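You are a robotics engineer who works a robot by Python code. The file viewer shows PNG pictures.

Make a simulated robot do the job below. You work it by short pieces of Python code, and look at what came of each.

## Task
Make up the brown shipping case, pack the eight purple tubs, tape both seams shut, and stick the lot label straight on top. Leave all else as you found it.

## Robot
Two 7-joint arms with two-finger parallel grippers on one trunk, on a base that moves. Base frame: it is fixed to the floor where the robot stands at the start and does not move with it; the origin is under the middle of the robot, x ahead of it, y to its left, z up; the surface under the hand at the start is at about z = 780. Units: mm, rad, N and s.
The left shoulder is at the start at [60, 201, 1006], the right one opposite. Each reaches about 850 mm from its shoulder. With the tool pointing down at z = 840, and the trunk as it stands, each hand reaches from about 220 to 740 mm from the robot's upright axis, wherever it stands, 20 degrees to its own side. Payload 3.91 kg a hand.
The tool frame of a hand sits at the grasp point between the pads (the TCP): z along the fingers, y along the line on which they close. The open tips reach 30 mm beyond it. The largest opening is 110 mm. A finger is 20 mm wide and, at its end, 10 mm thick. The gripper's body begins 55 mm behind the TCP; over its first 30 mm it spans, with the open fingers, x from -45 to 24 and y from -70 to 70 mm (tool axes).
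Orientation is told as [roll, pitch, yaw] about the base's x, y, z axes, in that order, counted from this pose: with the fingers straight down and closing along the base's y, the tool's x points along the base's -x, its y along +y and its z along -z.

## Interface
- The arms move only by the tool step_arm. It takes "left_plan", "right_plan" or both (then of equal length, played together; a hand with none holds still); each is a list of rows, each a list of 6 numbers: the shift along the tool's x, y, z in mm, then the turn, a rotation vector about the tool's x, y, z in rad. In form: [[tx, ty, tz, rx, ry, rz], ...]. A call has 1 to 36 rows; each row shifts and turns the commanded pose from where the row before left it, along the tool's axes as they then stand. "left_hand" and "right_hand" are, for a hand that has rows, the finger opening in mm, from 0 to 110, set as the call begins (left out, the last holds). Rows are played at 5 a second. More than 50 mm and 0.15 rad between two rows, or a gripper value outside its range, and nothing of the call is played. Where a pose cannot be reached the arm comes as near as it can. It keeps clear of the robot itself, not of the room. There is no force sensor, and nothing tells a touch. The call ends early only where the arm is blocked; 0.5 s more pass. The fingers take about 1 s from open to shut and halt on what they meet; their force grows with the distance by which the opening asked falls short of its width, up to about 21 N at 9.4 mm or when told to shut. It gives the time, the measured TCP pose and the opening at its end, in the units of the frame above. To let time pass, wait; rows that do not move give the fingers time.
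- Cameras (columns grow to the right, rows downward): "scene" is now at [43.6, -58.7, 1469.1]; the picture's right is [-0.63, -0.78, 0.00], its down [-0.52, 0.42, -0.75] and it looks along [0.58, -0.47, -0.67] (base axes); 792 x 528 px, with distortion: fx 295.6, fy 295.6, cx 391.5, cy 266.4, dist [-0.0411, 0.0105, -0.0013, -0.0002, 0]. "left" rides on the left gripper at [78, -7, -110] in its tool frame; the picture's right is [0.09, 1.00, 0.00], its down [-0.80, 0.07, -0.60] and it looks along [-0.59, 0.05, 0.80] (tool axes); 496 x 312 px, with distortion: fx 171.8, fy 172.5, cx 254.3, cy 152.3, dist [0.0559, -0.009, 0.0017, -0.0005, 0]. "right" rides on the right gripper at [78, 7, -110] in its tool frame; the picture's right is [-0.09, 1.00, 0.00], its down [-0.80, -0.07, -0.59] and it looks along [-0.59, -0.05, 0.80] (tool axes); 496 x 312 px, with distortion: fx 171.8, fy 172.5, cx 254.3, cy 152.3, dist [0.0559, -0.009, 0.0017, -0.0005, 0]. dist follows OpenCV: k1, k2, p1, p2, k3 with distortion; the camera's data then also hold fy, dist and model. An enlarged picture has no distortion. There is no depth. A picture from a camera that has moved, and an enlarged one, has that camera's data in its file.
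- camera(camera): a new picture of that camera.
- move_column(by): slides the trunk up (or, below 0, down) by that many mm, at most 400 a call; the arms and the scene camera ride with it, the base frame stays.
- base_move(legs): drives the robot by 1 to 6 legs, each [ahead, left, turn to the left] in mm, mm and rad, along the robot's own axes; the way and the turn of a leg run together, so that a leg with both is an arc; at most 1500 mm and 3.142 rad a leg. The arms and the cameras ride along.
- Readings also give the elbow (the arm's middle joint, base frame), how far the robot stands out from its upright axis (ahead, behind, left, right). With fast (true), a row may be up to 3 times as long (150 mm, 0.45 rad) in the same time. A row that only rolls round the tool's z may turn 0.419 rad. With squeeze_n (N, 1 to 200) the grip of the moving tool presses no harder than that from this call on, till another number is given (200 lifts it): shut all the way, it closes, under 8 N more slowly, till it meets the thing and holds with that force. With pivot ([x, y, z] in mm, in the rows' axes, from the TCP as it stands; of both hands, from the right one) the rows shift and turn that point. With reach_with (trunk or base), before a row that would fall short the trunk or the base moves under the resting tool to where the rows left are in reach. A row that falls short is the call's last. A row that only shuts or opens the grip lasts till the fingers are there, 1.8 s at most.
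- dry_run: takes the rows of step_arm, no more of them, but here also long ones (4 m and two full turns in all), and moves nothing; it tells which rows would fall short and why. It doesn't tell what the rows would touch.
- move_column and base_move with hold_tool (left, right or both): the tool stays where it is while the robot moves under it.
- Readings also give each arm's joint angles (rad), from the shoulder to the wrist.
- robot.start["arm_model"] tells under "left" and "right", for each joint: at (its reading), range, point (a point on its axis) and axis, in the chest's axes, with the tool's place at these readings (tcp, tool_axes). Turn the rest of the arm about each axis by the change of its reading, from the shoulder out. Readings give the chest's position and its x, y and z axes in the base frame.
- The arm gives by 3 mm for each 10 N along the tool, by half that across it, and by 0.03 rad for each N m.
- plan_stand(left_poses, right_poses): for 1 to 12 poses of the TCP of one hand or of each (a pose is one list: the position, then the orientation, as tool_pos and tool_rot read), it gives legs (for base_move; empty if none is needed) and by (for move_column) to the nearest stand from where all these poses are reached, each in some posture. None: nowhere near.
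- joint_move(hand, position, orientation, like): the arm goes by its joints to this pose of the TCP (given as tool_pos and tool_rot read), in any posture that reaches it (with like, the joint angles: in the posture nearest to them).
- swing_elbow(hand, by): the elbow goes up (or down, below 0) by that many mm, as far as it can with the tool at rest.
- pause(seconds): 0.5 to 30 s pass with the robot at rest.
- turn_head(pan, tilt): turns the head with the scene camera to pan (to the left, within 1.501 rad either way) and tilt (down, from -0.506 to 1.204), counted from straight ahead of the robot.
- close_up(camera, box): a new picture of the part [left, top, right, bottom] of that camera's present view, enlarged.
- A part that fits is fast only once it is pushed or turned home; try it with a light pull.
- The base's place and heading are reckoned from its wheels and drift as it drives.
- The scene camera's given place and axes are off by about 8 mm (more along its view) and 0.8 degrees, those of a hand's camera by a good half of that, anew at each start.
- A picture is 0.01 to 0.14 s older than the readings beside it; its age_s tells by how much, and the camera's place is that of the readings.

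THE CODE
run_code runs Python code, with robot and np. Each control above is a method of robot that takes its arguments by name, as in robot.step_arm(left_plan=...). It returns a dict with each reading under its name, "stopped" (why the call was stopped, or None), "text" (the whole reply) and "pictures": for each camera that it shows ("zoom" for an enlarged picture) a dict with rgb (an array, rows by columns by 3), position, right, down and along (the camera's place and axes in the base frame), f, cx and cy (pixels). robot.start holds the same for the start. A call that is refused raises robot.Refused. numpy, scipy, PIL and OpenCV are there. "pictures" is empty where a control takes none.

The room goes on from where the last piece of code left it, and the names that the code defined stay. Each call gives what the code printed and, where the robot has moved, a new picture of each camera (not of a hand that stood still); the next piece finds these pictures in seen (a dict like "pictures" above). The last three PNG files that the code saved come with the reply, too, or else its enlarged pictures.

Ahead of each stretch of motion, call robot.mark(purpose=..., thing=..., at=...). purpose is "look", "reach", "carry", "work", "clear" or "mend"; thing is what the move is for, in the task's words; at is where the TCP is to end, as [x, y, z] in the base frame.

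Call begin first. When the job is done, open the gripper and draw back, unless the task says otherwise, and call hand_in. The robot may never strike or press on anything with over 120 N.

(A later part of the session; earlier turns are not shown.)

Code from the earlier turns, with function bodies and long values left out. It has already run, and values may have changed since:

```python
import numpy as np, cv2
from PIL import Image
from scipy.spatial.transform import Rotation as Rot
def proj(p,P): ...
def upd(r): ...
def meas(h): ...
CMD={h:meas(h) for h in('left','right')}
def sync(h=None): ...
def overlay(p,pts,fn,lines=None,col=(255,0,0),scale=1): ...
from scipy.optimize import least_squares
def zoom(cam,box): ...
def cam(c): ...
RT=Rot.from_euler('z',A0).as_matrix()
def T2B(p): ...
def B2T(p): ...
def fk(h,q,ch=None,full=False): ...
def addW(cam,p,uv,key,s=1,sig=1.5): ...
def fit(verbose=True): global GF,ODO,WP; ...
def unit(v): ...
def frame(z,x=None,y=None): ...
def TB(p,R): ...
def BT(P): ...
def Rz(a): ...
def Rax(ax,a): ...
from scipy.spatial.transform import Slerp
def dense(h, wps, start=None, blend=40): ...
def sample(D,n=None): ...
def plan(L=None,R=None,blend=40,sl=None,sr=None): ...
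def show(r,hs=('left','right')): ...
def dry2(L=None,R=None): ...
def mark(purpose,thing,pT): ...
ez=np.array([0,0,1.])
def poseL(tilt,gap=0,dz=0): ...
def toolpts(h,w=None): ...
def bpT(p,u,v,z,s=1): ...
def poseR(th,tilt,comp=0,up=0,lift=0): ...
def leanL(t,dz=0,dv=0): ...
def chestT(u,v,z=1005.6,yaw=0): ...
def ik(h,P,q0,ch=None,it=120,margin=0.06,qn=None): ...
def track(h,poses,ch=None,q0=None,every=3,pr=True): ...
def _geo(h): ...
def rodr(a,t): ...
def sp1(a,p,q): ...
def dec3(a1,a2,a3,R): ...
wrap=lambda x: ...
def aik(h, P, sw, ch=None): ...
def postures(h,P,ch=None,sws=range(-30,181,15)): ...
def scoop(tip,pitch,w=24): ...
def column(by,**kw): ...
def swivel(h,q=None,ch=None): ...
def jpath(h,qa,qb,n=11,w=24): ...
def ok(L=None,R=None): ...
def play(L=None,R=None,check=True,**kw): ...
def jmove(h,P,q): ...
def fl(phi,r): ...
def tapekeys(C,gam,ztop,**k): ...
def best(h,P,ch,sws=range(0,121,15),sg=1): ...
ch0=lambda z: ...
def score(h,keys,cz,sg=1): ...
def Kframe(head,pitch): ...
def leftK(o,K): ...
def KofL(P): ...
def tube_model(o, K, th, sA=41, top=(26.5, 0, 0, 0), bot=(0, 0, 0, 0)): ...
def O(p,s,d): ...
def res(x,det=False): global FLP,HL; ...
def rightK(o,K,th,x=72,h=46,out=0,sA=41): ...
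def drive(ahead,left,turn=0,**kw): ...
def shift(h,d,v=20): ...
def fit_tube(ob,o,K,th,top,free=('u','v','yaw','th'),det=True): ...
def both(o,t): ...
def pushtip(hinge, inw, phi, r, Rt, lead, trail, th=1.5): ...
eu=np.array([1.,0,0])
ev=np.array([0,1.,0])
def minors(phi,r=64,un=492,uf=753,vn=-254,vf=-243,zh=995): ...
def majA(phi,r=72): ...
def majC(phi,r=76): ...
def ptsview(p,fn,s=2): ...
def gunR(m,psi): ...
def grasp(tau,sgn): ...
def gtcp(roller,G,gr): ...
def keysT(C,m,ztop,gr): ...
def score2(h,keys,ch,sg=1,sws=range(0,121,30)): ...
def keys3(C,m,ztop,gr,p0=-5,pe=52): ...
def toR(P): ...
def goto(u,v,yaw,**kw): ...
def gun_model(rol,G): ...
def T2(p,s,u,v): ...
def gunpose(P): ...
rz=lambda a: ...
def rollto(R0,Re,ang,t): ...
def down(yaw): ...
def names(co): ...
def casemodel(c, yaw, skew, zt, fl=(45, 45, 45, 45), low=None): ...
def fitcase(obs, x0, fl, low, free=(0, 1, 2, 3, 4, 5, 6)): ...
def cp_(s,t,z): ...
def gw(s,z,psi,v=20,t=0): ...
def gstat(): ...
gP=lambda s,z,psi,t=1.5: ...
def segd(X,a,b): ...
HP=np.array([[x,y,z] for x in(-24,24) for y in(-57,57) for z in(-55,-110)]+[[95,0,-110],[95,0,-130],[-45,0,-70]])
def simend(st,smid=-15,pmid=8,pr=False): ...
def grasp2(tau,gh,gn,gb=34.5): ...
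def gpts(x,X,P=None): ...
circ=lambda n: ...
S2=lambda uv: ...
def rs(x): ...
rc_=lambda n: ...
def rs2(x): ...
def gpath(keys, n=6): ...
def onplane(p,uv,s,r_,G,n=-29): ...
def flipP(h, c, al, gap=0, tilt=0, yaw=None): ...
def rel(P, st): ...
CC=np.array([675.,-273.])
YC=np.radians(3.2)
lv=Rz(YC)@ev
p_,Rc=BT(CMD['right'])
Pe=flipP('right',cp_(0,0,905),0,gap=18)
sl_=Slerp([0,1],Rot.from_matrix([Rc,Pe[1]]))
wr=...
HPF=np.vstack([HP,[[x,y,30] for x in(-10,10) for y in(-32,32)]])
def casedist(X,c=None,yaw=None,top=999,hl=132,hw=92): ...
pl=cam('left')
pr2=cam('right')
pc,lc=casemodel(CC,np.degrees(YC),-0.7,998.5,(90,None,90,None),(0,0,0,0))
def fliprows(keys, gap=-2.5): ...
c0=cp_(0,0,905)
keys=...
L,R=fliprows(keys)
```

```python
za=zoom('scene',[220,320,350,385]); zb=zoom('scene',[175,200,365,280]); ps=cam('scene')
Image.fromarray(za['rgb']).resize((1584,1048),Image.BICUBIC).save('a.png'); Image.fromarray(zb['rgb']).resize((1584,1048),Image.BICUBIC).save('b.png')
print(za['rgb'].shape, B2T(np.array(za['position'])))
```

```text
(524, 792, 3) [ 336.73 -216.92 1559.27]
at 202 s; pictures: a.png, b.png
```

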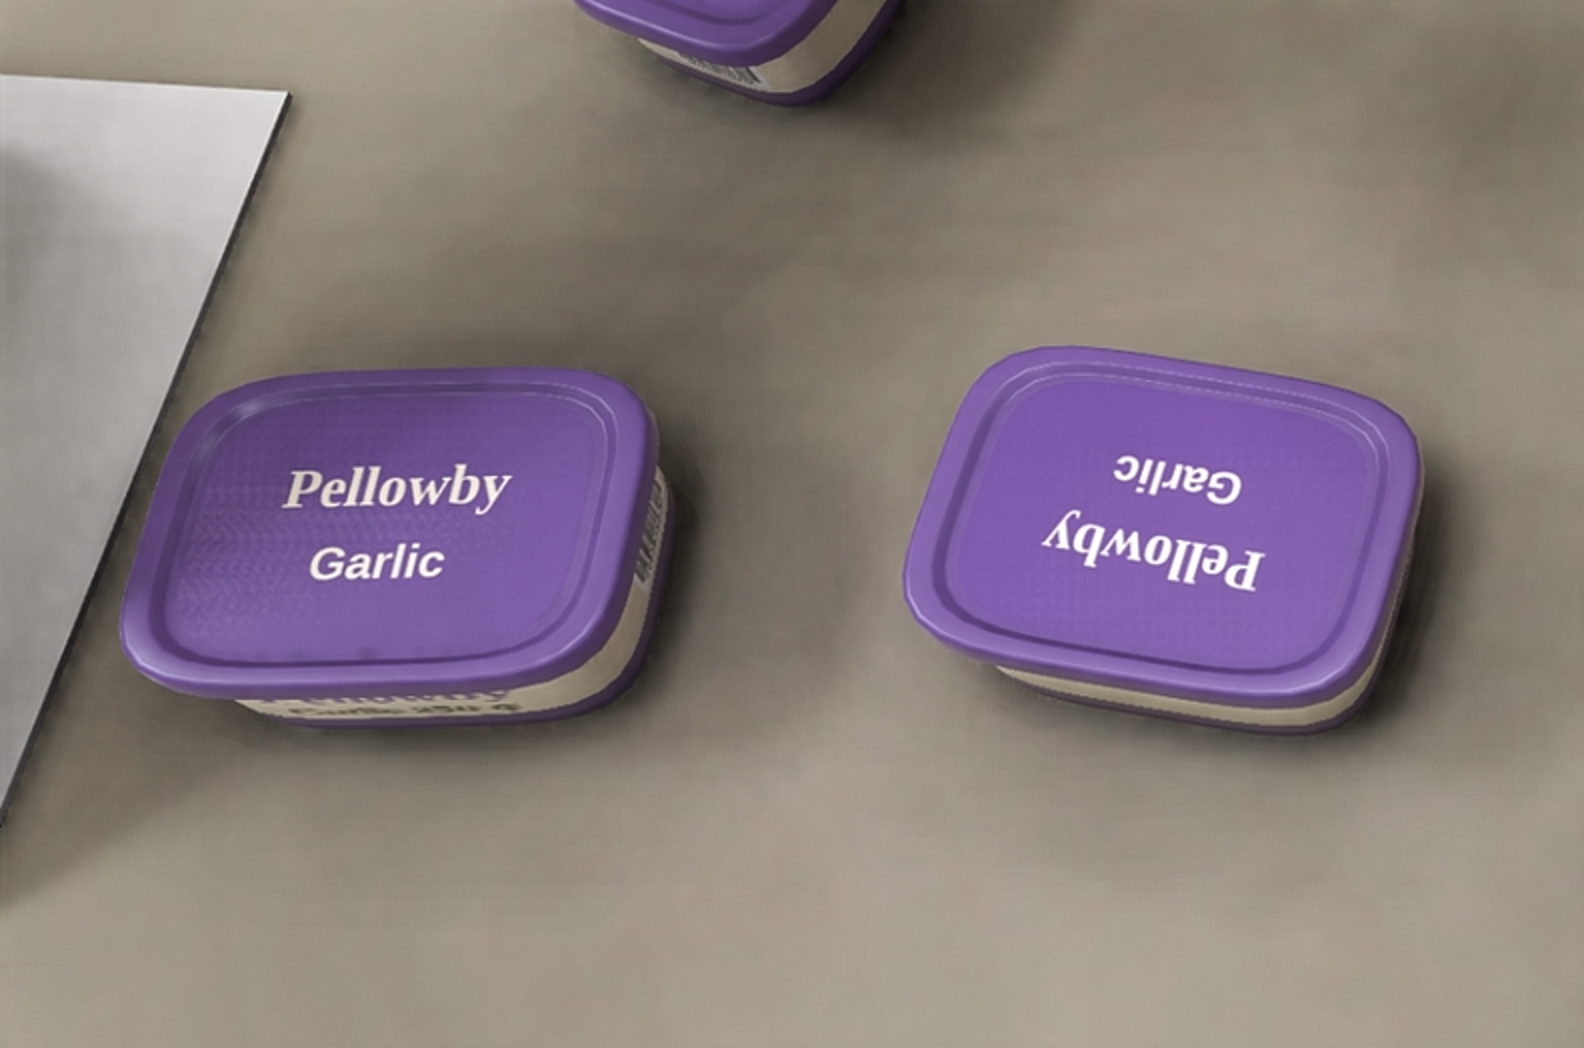

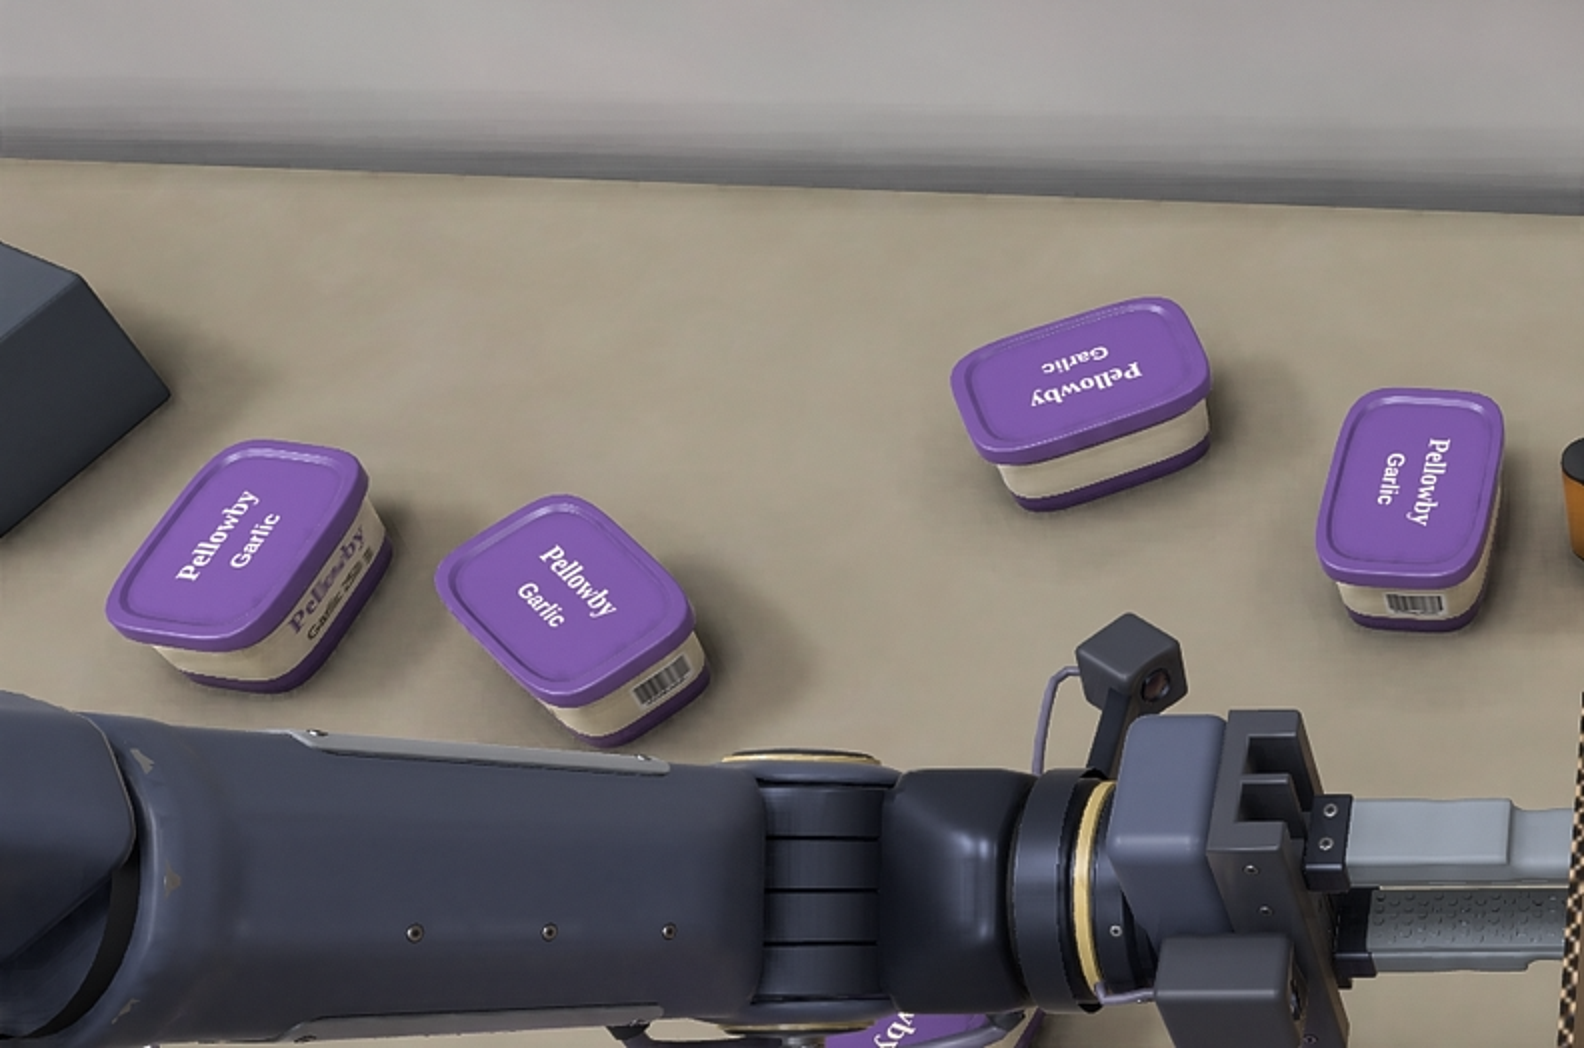

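```python
from scipy import ndimage as ndi
def rrect(L_,W_,r,n=8):
    o=[]
    for k,(sx,sy) in enumerate([(1,1),(-1,1),(-1,-1),(1,-1)]):
        a=np.linspace(0,np.pi/2,n)+k*np.pi/2; o.append(np.c_[sx*(L_/2-r)+r*np.cos(a),sy*(W_/2-r)+r*np.sin(a)])
    return np.vstack(o)
def tubpts(x,D,z0=780,lid=False):
    L_,W_,r,H,Lb,Wb,rb=D; rings=[(rrect(L_-3,W_-3,r-1.5),H),(rrect(L_,W_,r),H-2),(rrect(L_,W_,r),H-9)]
    if not lid: rings+=[(rrect(Lb,Wb,rb),1)]
    X=np.vstack([np.c_[q,np.full(len(q),z)] for q,z in rings]); return (X@Rz(x[2]).T+[x[0],x[1],z0])@RT.T
def purple(im):
    f=cv2.GaussianBlur(im.astype('f4'),(0,0),0.7); r,g,b=f[...,0],f[...,1],f[...,2]; return (b-g)/(b+g+10)>0.09
DIRS=np.array([[np.cos(a),np.sin(a)] for a in np.linspace(0,2*np.pi,48,endpoint=False)])
def tubsup(p,x,D,grow=12,z0=780):
    m=purple(p['rgb']); U=proj(p,tubpts(x,D,z0)); M=np.zeros(m.shape,'u1'); cv2.fillConvexPoly(M,cv2.convexHull(U.astype('f4')).astype('i4'),1)
    M=cv2.dilate(M,np.ones((2*grow+1,)*2,'u1'))>0; m=ndi.binary_opening(m&M,iterations=1); v_,u_=np.nonzero(m)
    return (np.c_[u_,v_]@DIRS.T).max(0)+0.3
D0=[104,74,18,55,86,58,16]
T0=[(za,(600,-10,1.57)),(za,(590,160,1.75)),(zb,(990,-27,0)),(zb,(1045,130,2.0)),(zb,(905,300,0.8)),(zb,(930,430,0.0))]
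# first guesses from the lid centres
for i,uv in enumerate([(1165,520),(390,525),(1412,480),(1082,378),(567,592),(235,535)]):
    c=bpT(T0[i][0],*uv,835,2); T0[i]=(T0[i][0],(c[0],c[1],T0[i][1][2]))
sup=[tubsup(p,x,D0,25 if p is za else 14) for p,x in T0]
def rs(y): return np.concatenate([(proj(p,tubpts(y[7+3*i:10+3*i],y[:7]))@DIRS.T).max(0)-sup[i] for i,(p,_) in enumerate(T0)])
so=least_squares(rs,np.r_[D0,np.ravel([x for _,x in T0])],loss='soft_l1'); TD=so.x[:7]; print(TD,so.x[7:].reshape(-1,3),np.abs(so.fun).mean())
overlay(zb,np.vstack([tubpts(x,TD) for x in so.x[7:].reshape(-1,3)[2:]]),'b.png',scale=2);
```

```text
[102.32  66.2   18.61  50.65  83.14  51.25  12.95] [[ 594.29  -13.84    1.48]
 [ 584.47  148.85    1.64]
 [ 998.41  -33.33   -0.03]
 [1052.98  114.95    2.07]
 [ 917.24  289.77    0.8 ]
 [ 947.56  432.33   -0.12]] 1.8735777087719134
at 202 s; pictures: b.png
```

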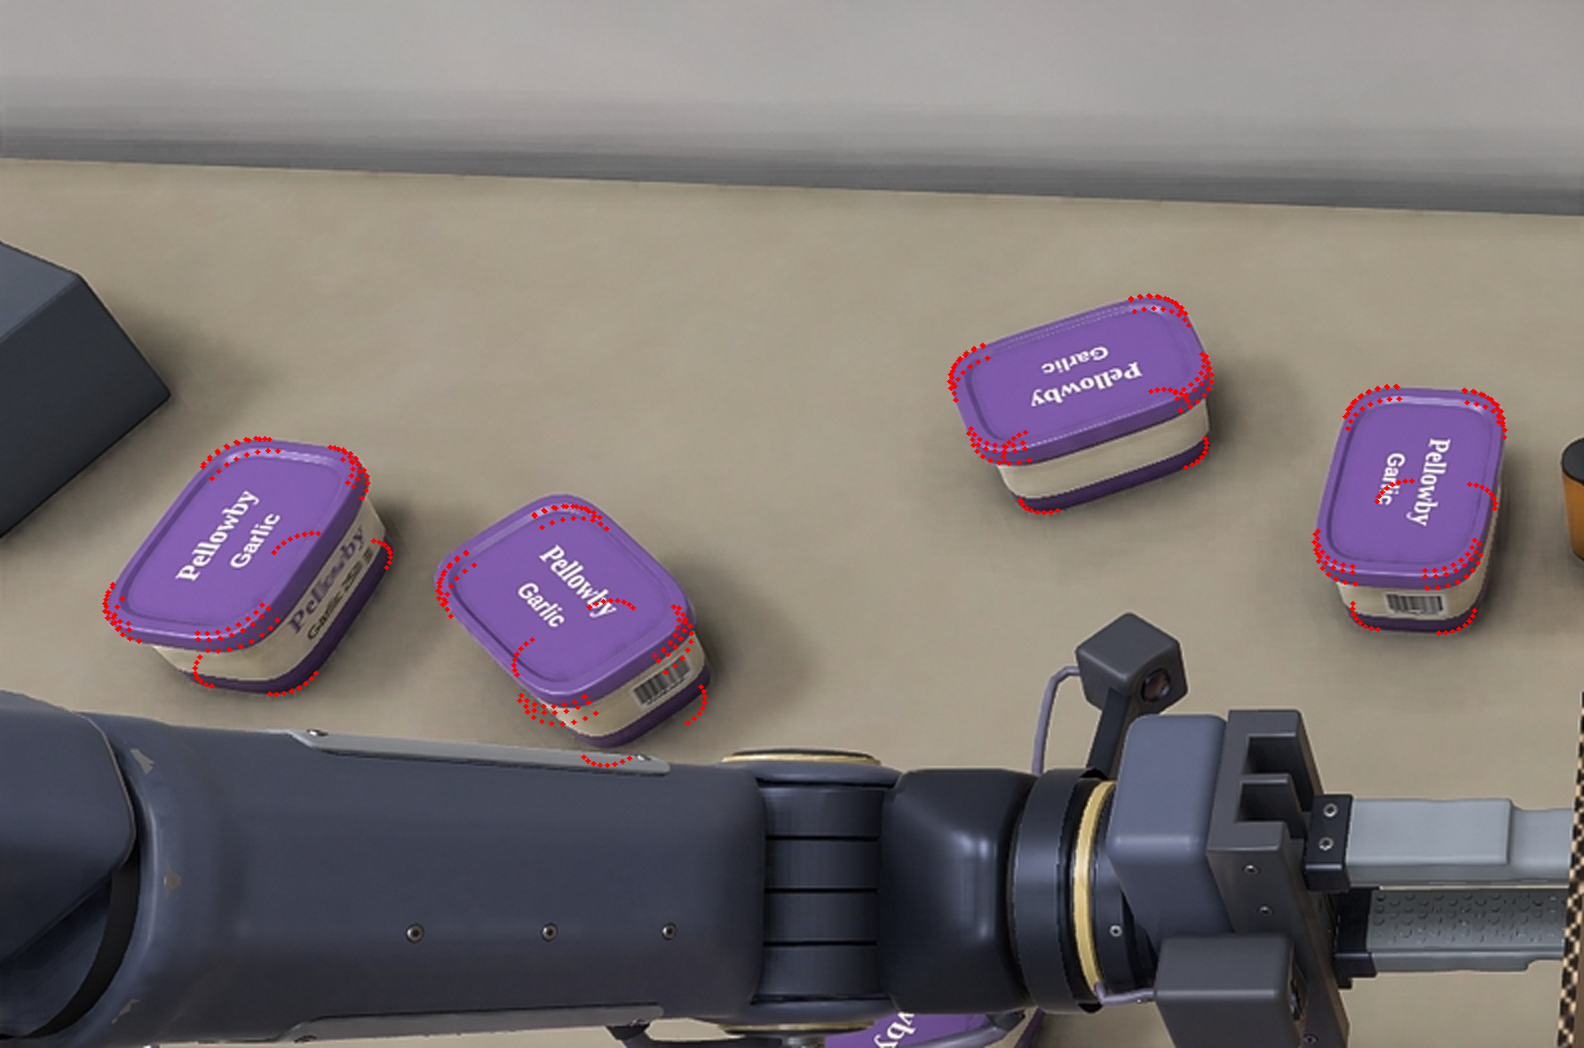

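```python
def purple(im):
    f=cv2.GaussianBlur(im.astype('f4'),(0,0),0.7); r,g,b=f[...,0],f[...,1],f[...,2]; return np.minimum((b-g)/(b+g+10),2.2*(r-g)/(r+g+10))>0.09
YN=np.radians(-32); CN=np.array([675.,-245.]); lun,lvn=Rz(YN)@eu,Rz(YN)@ev
def slotP(s,t,z,lean=4):
    sg=np.sign(t); l_=np.radians(lean); z_=-ez*np.cos(l_)+lvn*sg*np.sin(l_)
    return np.r_[CN,z]+lun*s+lvn*t,frame(z_,x=-lvn*sg)
for st in[(235,-50,-0.3),(220,-60,-0.3),(230,-30,-0.4),(325,20,-0.45)]:
    ch=chestT(st[0],st[1],1104,st[2]); print(st)
    print(' set down',[np.round(best(h_,TB(*flipP(h_,np.r_[CN,874],180,yaw=YN)),ch)[0],2) for h_ in('left','right')])
    print(' slots',[(lambda b:(round(b[0],2),None if b[2] is None else round(b[2][6],1)))(best('left',TB(*slotP(s_,t_,z_)),ch)) for s_ in(58,-58) for t_ in(39,-39) for z_ in(850,1080)])
    for u_,v_,y_ in[(594,-14,1.48),(584,149,1.64),(760,120,-0.5),(917,290,.8),(998,-33,0),(1053,115,2.07),(947,432,-.12),(780,620,0)]:
        print('  ',(u_,v_),[(lambda b:(round(b[0],2),None if b[2] is None else round(b[2][6],1)))(best('left',TB([u_,v_,842],down(y_+k)),ch)) for k in(np.pi/2,-np.pi/2)],((T2B([u_,v_,0])-ch[0])@ch[1])[:2].round())
```

```text
(235, -50, -0.3)
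 set down [np.float64(0.57), np.float64(0.77)]
 slots [(np.float64(0.69), np.float64(2.2)), (np.float64(0.6), np.float64(1.8)), (np.float64(0.65), np.float64(-1.0)), (np.float64(0.55), np.float64(-1.3)), (np.float64(0.49), np.float64(2.5)), (np.float64(0.82), np.float64(1.9)), (np.float64(0.73), np.float64(-0.4)), (np.float64(0.82), np.float64(-1.0))]
   (594, -14) [(np.float64(0.42), np.float64(-1.5)), (np.float64(0.42), np.float64(1.7))] [332. 140.]
   (584, 149) [(np.float64(0.27), np.float64(-1.7)), (np.float64(0.27), np.float64(1.4))] [275. 293.]
   (760, 120) [(np.float64(0.75), np.float64(2.0)), (np.float64(0.75), np.float64(-1.1))] [451. 318.]
   (917, 290) [(np.float64(0.51), np.float64(2.1)), (np.float64(0.51), np.float64(-1.1))] [551. 526.]
   (998, -33) [(-1, None), (-1, None)] [724. 242.]
   (1053, 115) [(-1, None), (-1, None)] [733. 399.]
   (947, 432) [(-1, None), (-1, None)] [538. 671.]
   (780, 620) [(-1, None), (-1, None)] [323. 801.]
(220, -60, -0.3)
 set down [np.float64(0.52), np.float64(0.78)]
 slots [(np.float64(0.68), np.float64(2.1)), (np.float64(0.58), np.float64(1.8)), (np.float64(0.64), np.float64(-1.2)), (np.float64(0.54), np.float64(-1.3)), (np.float64(0.54), np.float64(2.5)), (np.float64(0.83), np.float64(1.8)), (np.float64(0.73), np.float64(-0.4)), (np.float64(0.82), np.float64(-1.1))]
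   (594, -14) [(np.float64(0.45), np.float64(-1.6)), (np.float64(0.45), np.float64(1.6))] [344. 154.]
   (584, 149) [(np.float64(0.32), np.float64(-1.9)), (np.float64(0.32), np.float64(1.3))] [286. 307.]
   (760, 120) [(np.float64(0.76), np.float64(1.9)), (np.float64(0.76), np.float64(-1.2))] [463. 332.]
   (917, 290) [(np.float64(0.43), np.float64(2.2)), (np.float64(0.43), np.float64(-0.7))] [562. 540.]
   (998, -33) [(-1, None), (-1, None)] [735. 256.]
   (1053, 115) [(-1, None), (-1, None)] [744. 413.]
   (947, 432) [(-1, None), (-1, None)] [549. 685.]
   (780, 620) [(-1, None), (-1, None)] [334. 815.]
(230, -30, -0.4)
 set down [np.float64(0.61), np.float64(0.79)]
 slots [(np.float64(0.7), np.float64(2.2)), (np.float64(0.61), np.float64(1.8)), (np.float64(0.65), np.float64(-1.0)), (np.float64(0.55), np.float64(-1.3)), (np.float64(0.46), np.float64(2.3)), (np.float64(0.82), np.float64(1.9)), (np.float64(0.73), np.float64(-0.3)), (np.float64(0.81), np.float64(-1.0))]
   (594, -14) [(np.float64(0.4), np.float64(-1.4)), (np.float64(0.4), np.float64(1.7))] [329. 156.]
   (584, 149) [(np.float64(0.23), np.float64(-1.6)), (np.float64(0.23), np.float64(1.5))] [256. 303.]
   (760, 120) [(np.float64(0.74), np.float64(2.0)), (np.float64(0.74), np.float64(-1.1))] [430. 345.]
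   (917, 290) [(np.float64(0.57), np.float64(2.2)), (np.float64(0.57), np.float64(-1.0))] [508. 562.]
   (998, -33) [(-1, None), (-1, None)] [709. 296.]
   (1053, 115) [(-1, None), (-1, None)] [702. 454.]
   (947, 432) [(-1, None), (-1, None)] [480. 705.]
   (780, 620) [(np.float64(0.17), np.float64(0.9)), (np.float64(0.17), np.float64(-2.4))] [253. 813.]
(325, 20, -0.45)
 set down [np.float64(0.74), np.float64(0.77)]
 slots [(np.float64(0.6), np.float64(2.3)), (np.float64(0.68), np.float64(2.0)), (np.float64(0.7), np.float64(-0.6)), (np.float64(0.63), np.float64(-1.1)), (np.float64(0.4), np.float64(2.6)), (np.float64(0.82), np.float64(2.2)), (np.float64(0.71), np.float64(-0.1)), (np.float64(0.81), np.float64(-0.5))]
   (594, -14) [(np.float64(0.25), np.float64(-0.8)), (np.float64(0.25), np.float64(2.3))] [257.  86.]
   (584, 149) [(-1, None), (-1, None)] [177. 229.]
   (760, 120) [(np.float64(0.49), np.float64(2.4)), (np.float64(0.49), np.float64(-0.7))] [348. 279.]
   (917, 290) [(np.float64(0.48), np.float64(2.4)), (np.float64(0.78), np.float64(-0.2))] [416. 501.]
   (998, -33) [(np.float64(0.58), np.float64(1.9)), (np.float64(0.58), np.float64(-1.2))] [629. 245.]
   (1053, 115) [(np.float64(0.51), np.float64(-2.4)), (np.float64(0.51), np.float64(0.6))] [614. 402.]
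   (947, 432) [(np.float64(0.68), np.float64(1.4)), (np.float64(0.68), np.float64(-1.7))] [381. 642.]
   (780, 620) [(np.float64(0.62), np.float64(0.8)), (np.float64(0.62), np.float64(-2.3))] [149. 738.]
at 202 s; pictures: none, as the robot has not moved
```

```python
mark('carry','the case',flipP('right',np.r_[CN,874],180,yaw=YN)[0])
goto(225,-55,-0.3); r=upd(robot.turn_head(pan=0.1,tilt=0.95))
pL,RL_=BT(CMD['left']); pR,RR_=BT(CMD['right']); c0=(pL+pR)/2; y0=np.arctan2(-(pL-pR)[0],(pL-pR)[1]); print(c0,y0,np.linalg.norm(pL-pR)-60)
ps=cam('scene'); pc,lc=casemodel(CN,-32,0,780.1+127,(None,)*4); overlay(ps,pc,'a.png',lc,scale=2);
```

```text
left T [ 605.3 -238.   981.7] z [-0.55 -0.84  0.01] x [ 0.84 -0.55  0.01] w 30.5 | err [ 4.6  3.6 -0.3] [-0.009, -0.003, -0.008] 
   q [0.11, 1.133, 0.234, 1.646, 1.051, 1.203, 2.121] elb [ 648.  115. 1229.]
right T [ 468.9 -444.5  984.2] z [ 0.55  0.84 -0.01] x [ 0.84 -0.55  0.  ] w 30.6 | err [-3.6 -2.4  2.2] [-0.008, 0.002, -0.012] 
   q [0.651, 0.766, -0.403, 1.847, 1.0, 1.777, 1.773] elb [ 340. -527. 1285.]
t 210.3 stopped None chest [ 220.52  -56.83 1103.7 ]
heading -0.2811656329375616
[ 536.64 -341.88  982.  ] -0.5691896183688268 178.00000000000009
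at 212 s; pictures: scene, right, left, a.png
```

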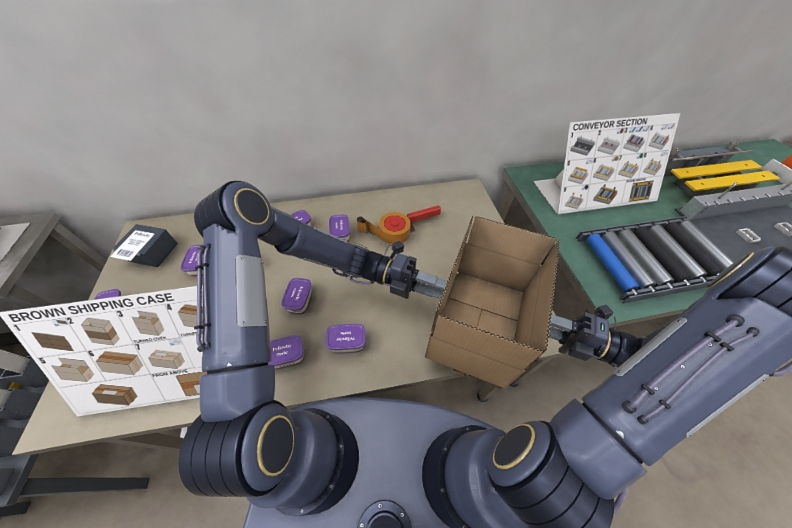

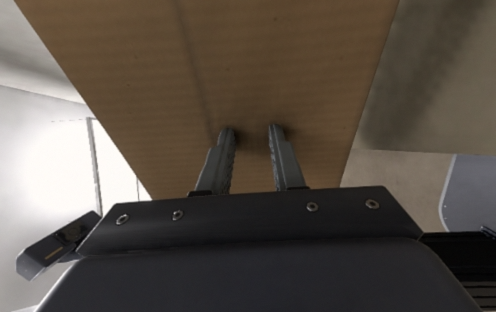

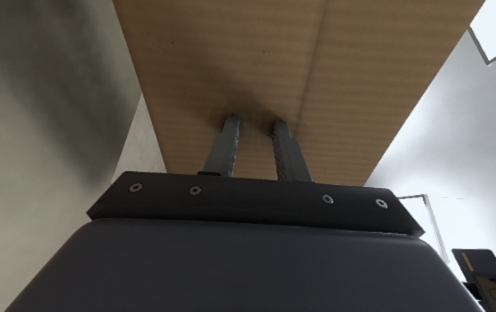

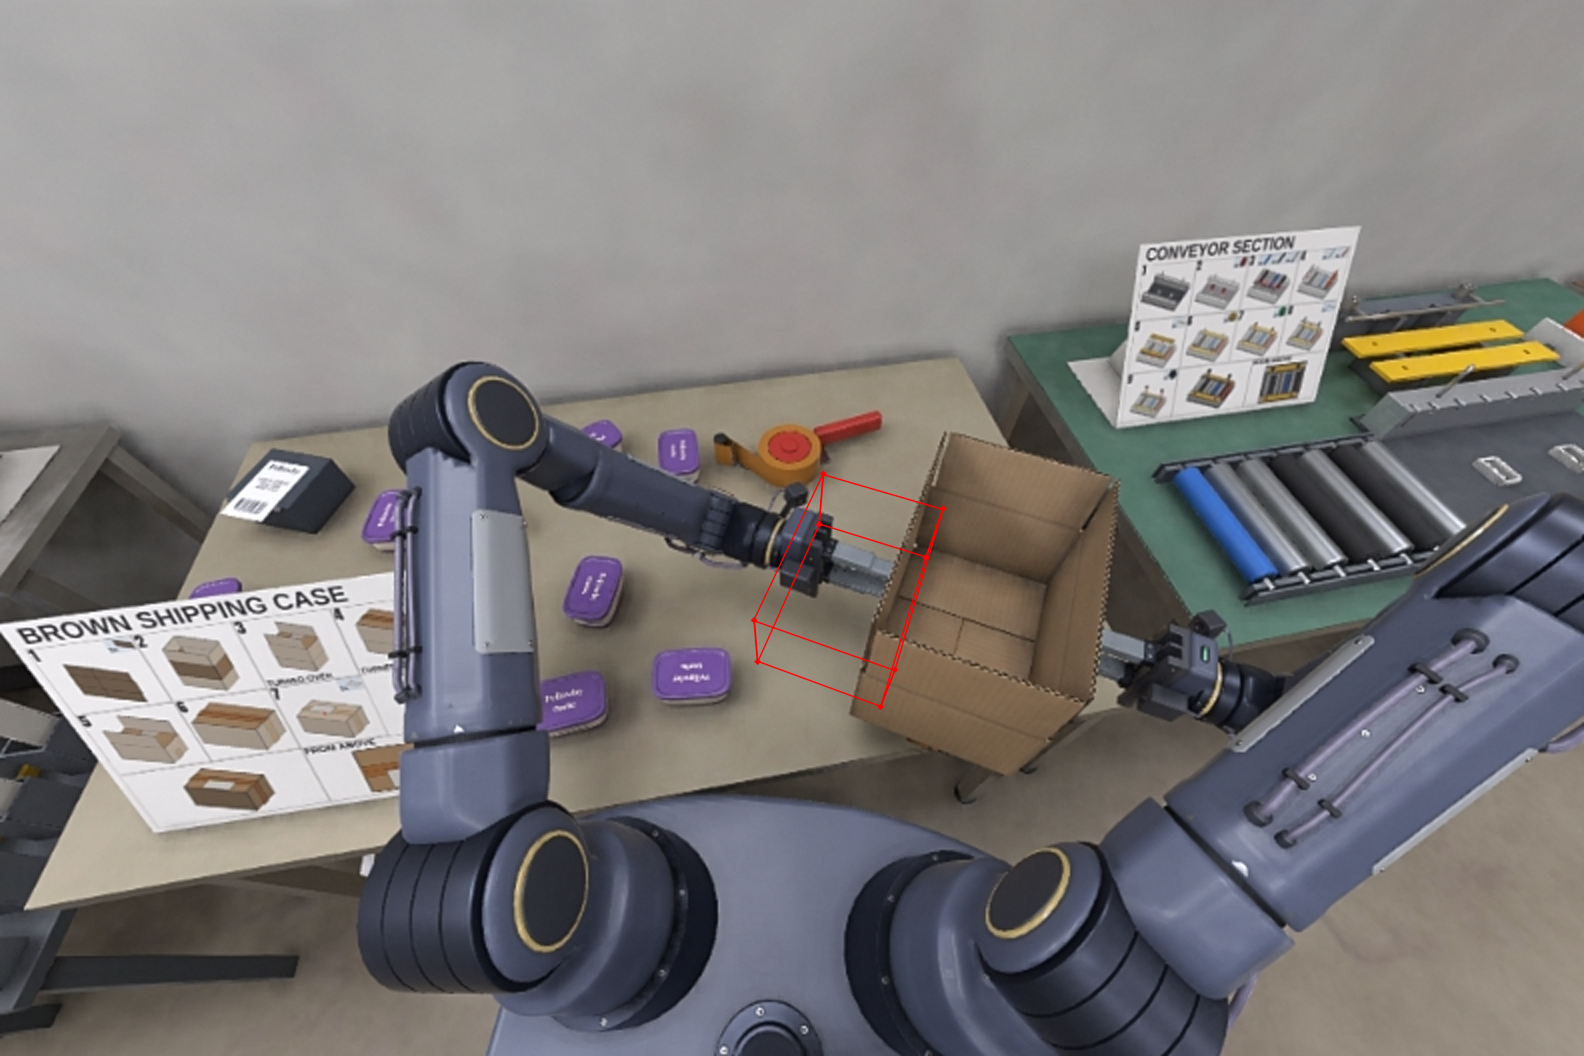

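```python
CN=np.array([675.,-257.])
keys=[(c0,180,y0,0),(np.r_[CN*0.75+c0[:2]*0.25,935],180,YN,4),(np.r_[CN,890],180,YN,2),(np.r_[CN,878],180,YN,2),(np.r_[CN,873],180,YN,2)]
L,R=fliprows(keys); track('left',L,every=5); track('right',R,every=5)
mark('carry','the case',BT(R[-1])[0]); play(L,R)
pz=zoom('scene',[350,200,500,380]); pc,lc=casemodel(CN,-32,0,781.5+127,(0,0,0,0)); overlay(pz,pc,'a.png',lc,scale=2);
```

```text
0 [0.13 1.16 0.21 1.57 1.02 1.25 2.15] elb [ 651.  118. 1217.] wr [736. -53. 970.] 
5 [0.27 1.42 0.1  1.03 0.88 1.57 2.3 ] elb [ 670.  128. 1123.] wr [847.  18. 890.] 
9 [0.27 1.46 0.1  0.99 0.87 1.58 2.29] elb [ 671.  125. 1107.] wr [847.  18. 873.] 
0 [ 0.6   0.82 -0.36  1.83  1.06  1.72  1.78] elb [ 360. -525. 1272.] wr [ 389. -599.  970.] 
5 [ 0.45  1.13 -0.21  1.65  1.3   1.52  1.79] elb [ 438. -510. 1194.] wr [ 503. -532.  890.] 
9 [ 0.46  1.18 -0.21  1.61  1.3   1.52  1.78] elb [ 441. -512. 1178.] wr [ 503. -532.  873.] 
left T [ 742.1 -151.6  873.4] z [-0.53 -0.85  0.  ] x [ 0.85 -0.53  0.01] w 30.5 | err [4.1 4.5 0.4] [-0.006, -0.006, -0.002] 
   q [0.278, 1.463, 0.096, 0.974, 0.869, 1.593, 2.288] elb [ 670.  127. 1108.]
right T [ 609.9 -360.3  874.3] z [ 0.54  0.84 -0.  ] x [ 0.84 -0.54  0.  ] w 30.5 | err [-2.1 -2.3  1.3] [-0.002, 0.001, -0.012] 
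   q [0.478, 1.162, -0.206, 1.628, 1.292, 1.51, 1.765] elb [ 435. -515. 1182.]
t 214.1 stopped None chest [ 221.37  -56.91 1104.  ]
at 214 s; pictures: scene, right, left, a.png
```

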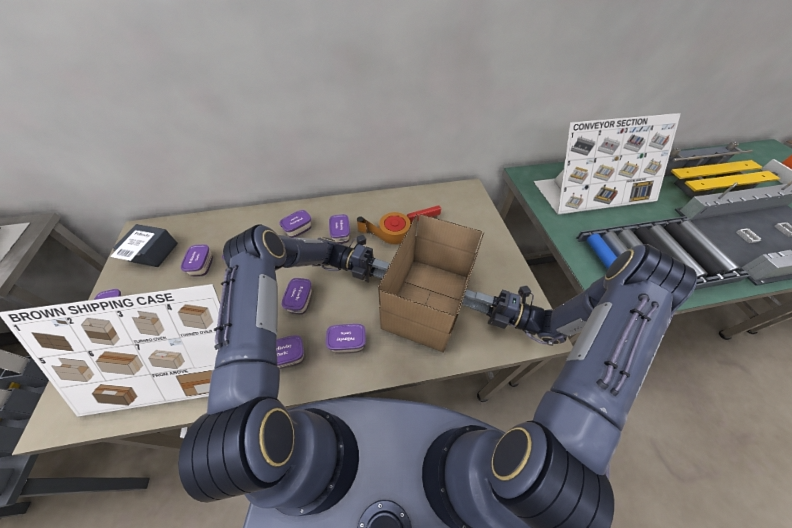

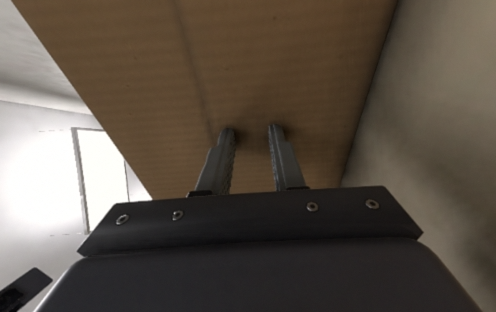

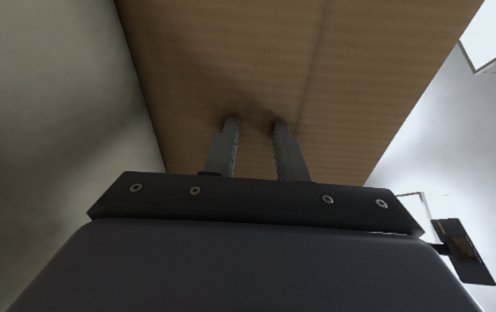

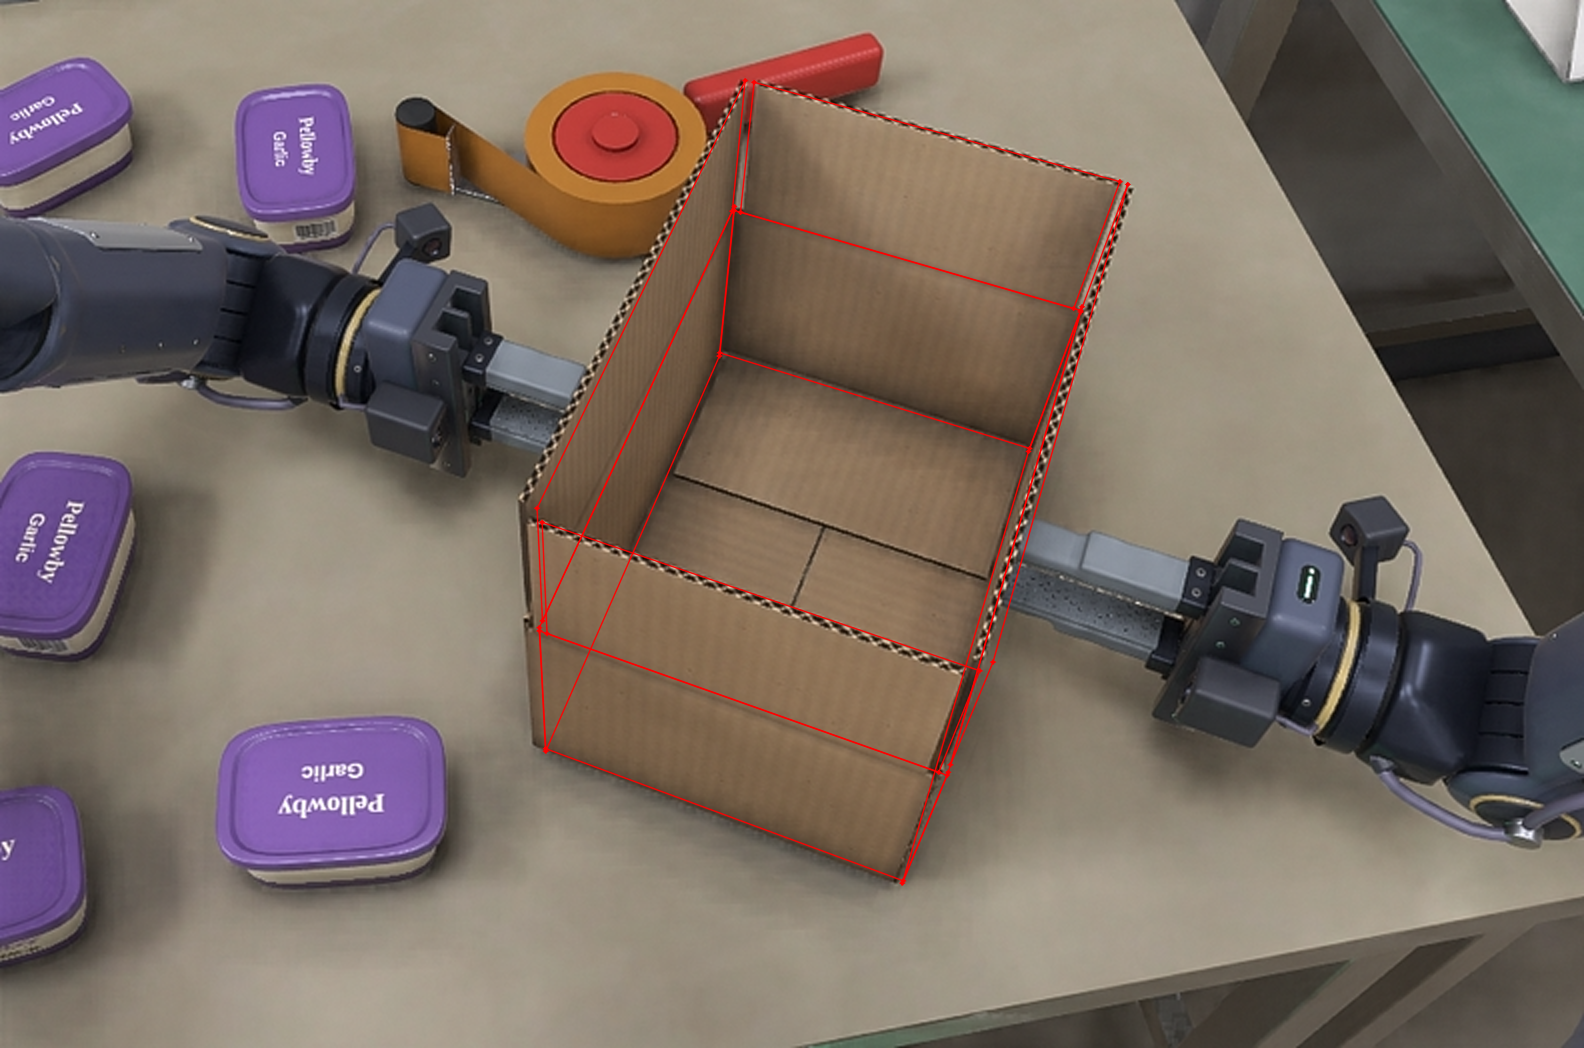

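```python
def fittub(p,x0,D=None,grow=14,z0=780,dirs=None,fn=None,it=2):
    D=TD if D is None else D; x=np.array(x0,float); k=np.arange(48) if dirs is None else np.array(dirs)
    for _ in range(it):
        s_=tubsup(p,x,D,grow,z0); so=least_squares(lambda y:((proj(p,tubpts(y,D,z0))@DIRS.T).max(0)-s_)[k],x,loss='soft_l1',x_scale=[1,1,.02]); x=so.x; grow=max(6,grow//2)
    if fn: overlay(p,tubpts(x,D,z0),fn,scale=2)
    return x,np.abs(so.fun).mean()
def zoomat(cam_,pT,half=70):
    p=cam(cam_); U=proj(p,np.array([T2B(np.array(pT)+d) for d in[(half,0,0),(-half,0,0),(0,half,0),(0,-half,0),(0,0,35),(0,0,-35)]])); a,b=U.min(0)-3,U.max(0)+3; H_,W_=p['rgb'].shape[:2]
    return zoom(cam_,[max(a[0],0),max(a[1],0),min(b[0],W_),min(b[1],H_)])
TUB={1:(760,120,-0.5),2:(594,-14,1.48),3:(584,149,1.64),4:(917,290,.8),5:(998,-33,0),6:(1053,115,2.07),7:(947,432,-.12),8:(780,620,0)}
zs={k:zoomat('scene',(*TUB[k][:2],805),85) for k in(1,2,7)}
for k in zs: TUB[k],e=fittub(zs[k],TUB[k],grow=70); print(k,TUB[k],e)
sup=[tubsup(zs[k],TUB[k],TD,20) for k in zs]
def rs(y): return np.concatenate([(proj(zs[k],tubpts(y[7+3*i:10+3*i],y[:7]))@DIRS.T).max(0)-sup[i] for i,k in enumerate(zs)])
so=least_squares(rs,np.r_[TD,np.ravel([TUB[k] for k in zs])],loss='soft_l1'); print(so.x[:7],so.x[7:].reshape(-1,3),np.abs(so.fun).mean())
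overlay(zs[1],tubpts(so.x[7:10],so.x[:7]),'a.png'); overlay(zs[2],tubpts(so.x[10:13],so.x[:7]),'b.png');
```

```text
1 [747.64 116.7   -0.3 ] 0.9085475610175663
2 [590.71 -10.58   1.46] 0.9046102502854746
7 [941.27 438.71  -0.12] 1.0762962220868746
[102.63  66.06  18.17  48.76  85.85  54.99  16.18] [[748.9  117.23  -0.3 ]
 [591.72 -10.46   1.46]
 [942.81 440.01  -0.12]] 0.7442387253789229
at 214 s; pictures: a.png, b.png
```

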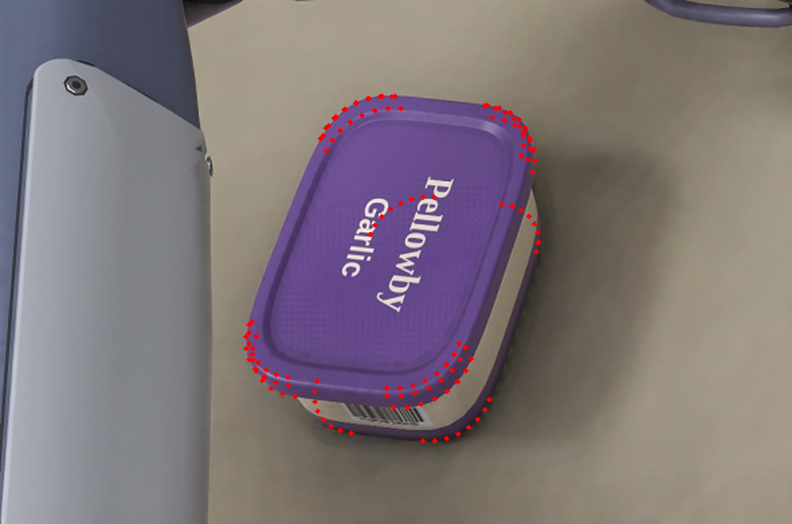

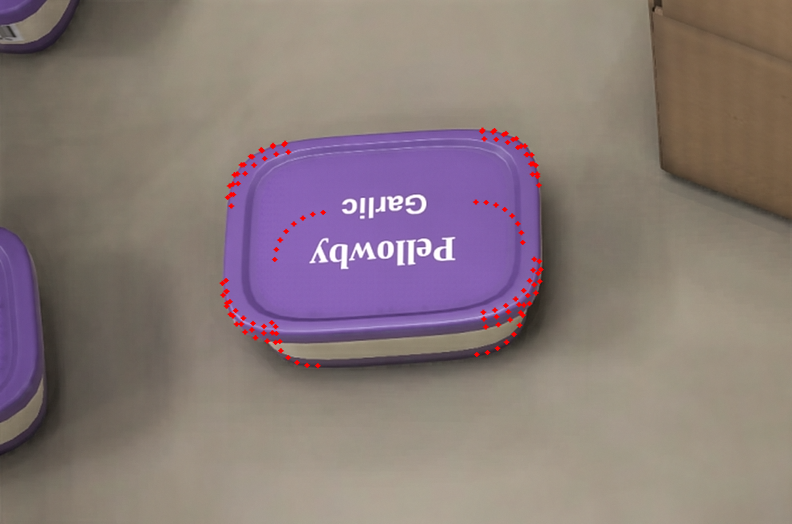

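```python
def sup_(L_,W_,n,k=40):
    a=np.linspace(0,2*np.pi,k,endpoint=False); c,s=np.cos(a),np.sin(a); return np.c_[L_/2*np.sign(c)*abs(c)**(2/n),W_/2*np.sign(s)*abs(s)**(2/n)]
def tubpts(x,D,z0=780,lid=False):
    L_,W_,n,H,Lb,Wb,_=D; rings=[(sup_(L_-3,W_-3,n),H),(sup_(L_,W_,n),H-2),(sup_(L_,W_,n),H-9)]
    if not lid: rings+=[(sup_(Lb,Wb,n),1)]
    X=np.vstack([np.c_[q,np.full(len(q),z)] for q,z in rings]); return (X@Rz(x[2]).T+[x[0],x[1],z0])@RT.T
so=least_squares(rs,np.r_[[103,67,5,50,86,55,0],np.ravel([TUB[k] for k in zs])],loss='soft_l1'); print(so.x[:7],so.x[7:].reshape(-1,3),np.abs(so.fun).mean())
TD=so.x[:7].copy()
for i,k in enumerate(zs): TUB[k]=so.x[7+3*i:10+3*i].copy()
CC=CN.copy(); YC=YN; lu,lv=lun.copy(),lvn.copy()
def grip(k,z,sg=1): return np.r_[TUB[k][:2],z],down(TUB[k][2]+sg*np.pi/2)
pL,RL_=BT(CMD['left']); pR,RR_=BT(CMD['right']); Pe=grip(1,900); sl_=Slerp([0,1],Rot.from_matrix([RL_,Pe[1]]))
wl=[(pL+lv*22+ez*2,RL_,10),(pL+lv*110+ez*45,sl_(0.3).as_matrix()),(np.r_[Pe[0][:2]+[12,-20],925],sl_(0.9).as_matrix()),Pe]
RRest=(np.array([520,-500,1040]),down(YC+np.pi/2)); sr_=Slerp([0,1],Rot.from_matrix([RR_,RRest[1]]))
wr=[(pR-lv*22+ez*2,RR_,10),(pR-lv*90+ez*60,sr_(0.3).as_matrix()),RRest]
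L,R=plan(L=wl,R=wr,blend=25); track('left',L,every=5); track('right',R,every=5)
HPO=np.vstack([HP,[[x,y,z] for x in(-10,10) for y in(-70,70) for z in(30,-55)]])
print([round(casedist(B2T(P[0]+HPO@P[1].T),top=1001)) for P in L],[round(B2T(P[0]+HPO@P[1].T)[:,2].min()) for P in L]); print([round(casedist(B2T(P[0]+HPF@P[1].T),top=1001)) for P in R]); ok(L,R)
```

```text
[103.23  68.72   4.37  48.79  86.18  56.99 -25.57] [[748.96 117.26  -0.3 ]
 [591.77 -10.46   1.46]
 [942.91 440.08  -0.12]] 0.5402385974731829
0 [0.28 1.46 0.09 0.97 0.87 1.6  2.3 ] elb [ 672.  129. 1107.] wr [852.  26. 874.] 
5 [ 0.23  1.34 -0.03  0.74  0.59  1.79  2.18] elb [ 668.  125. 1152.] wr [925.  62. 986.] 
10 [ 0.12  1.01 -0.18  1.1   0.21  1.5   1.73] elb [ 634.  133. 1259.] wr [ 886.   85. 1082.] 
15 [ 0.02  0.69 -0.3   1.64 -0.14  0.86  1.46] elb [ 567.  152. 1347.] wr [ 778.  112. 1120.] 
16 [ 0.01  0.67 -0.34  1.76 -0.21  0.66  1.45] elb [ 561.  151. 1352.] wr [ 749.  117. 1105.] 
0 [ 0.49  1.17 -0.21  1.6   1.27  1.53  1.78] elb [ 436. -517. 1179.] wr [ 498. -540.  874.] 
5 [ 0.4   0.77 -0.41  1.93  1.36  1.26  2.12] elb [ 383. -489. 1301.] wr [ 426. -556. 1000.] 
10 [-0.22  0.45 -0.93  2.07  1.16  0.82  2.94] elb [ 341. -377. 1400.] wr [ 431. -522. 1139.] 
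11 [-0.56  1.23 -1.77  2.05  1.6   1.61  2.94] elb [ 471. -252. 1333.] wr [ 442. -512. 1163.] FAIL 4 0.03
12 [-0.71  1.31 -1.8   2.04  1.5   1.61  2.94] elb [ 538. -164. 1169.] wr [ 483. -471. 1177.] FAIL 58 0.31
13 [-0.81  1.4  -1.83  2.04  1.43  1.61  2.94] elb [ 528. -131. 1153.] wr [ 504. -440. 1186.] FAIL 89 0.48
14 [-0.28  1.75 -2.36  2.04  1.59  1.95  2.94] elb [ 551. -229. 1174.] wr [ 423. -511. 1219.] FAIL 54 0.23
15 [-0.37  1.57 -2.26  2.09  1.44  1.95  2.94] elb [ 557. -244. 1145.] wr [ 408. -508. 1221.] FAIL 77 0.23
16 [-0.34  1.6  -2.34  2.08  1.36  1.95  2.94] elb [ 558. -250. 1134.] wr [ 408. -503. 1236.] FAIL 93 0.27
[6, 16, 30, 44, 59, 74, 88, 99, 111, 125, 139, 155, 171, 187, 186, 180, 173] [804, 805, 811, 818, 826, 836, 842, 844, 847, 851, 856, 861, 868, 874, 881, 880, 870]
[7, 17, 31, 44, 57, 71, 82, 89, 98, 107, 117, 127, 138, 150, 162, 174, 186]
Traceback (most recent call last):
  File "code147", line 18, in <module>
    print([round(casedist(B2T(P[0]+HPO@P[1].T),top=1001)) for P in L],[round(B2T(P[0]+HPO@P[1].T)[:,2].min()) for P in L]); print([round(casedist(B2T(P[0]+HPF@P[1].T),top=1001)) for P in R]); ok(L,R)
                                                                                                                                                                                                ~~^^^^^
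  File "code38", line 12, in ok
    if not t.startswith('every row'): raise RuntimeError(t)
                                      ^^^^^^^^^^^^^^^^^^^^^
RuntimeError: right hand would fall short: row 13, 14, 15, 16, 17 (row 13: joint 7 at its end (1 is at the shoulder); short by 10.0 mm and 0.105 rad; another posture of the arm reaches the last pose; with reach_with the robot looks for a place from which the rows are in reach)
at 214 s; pictures: scene
```

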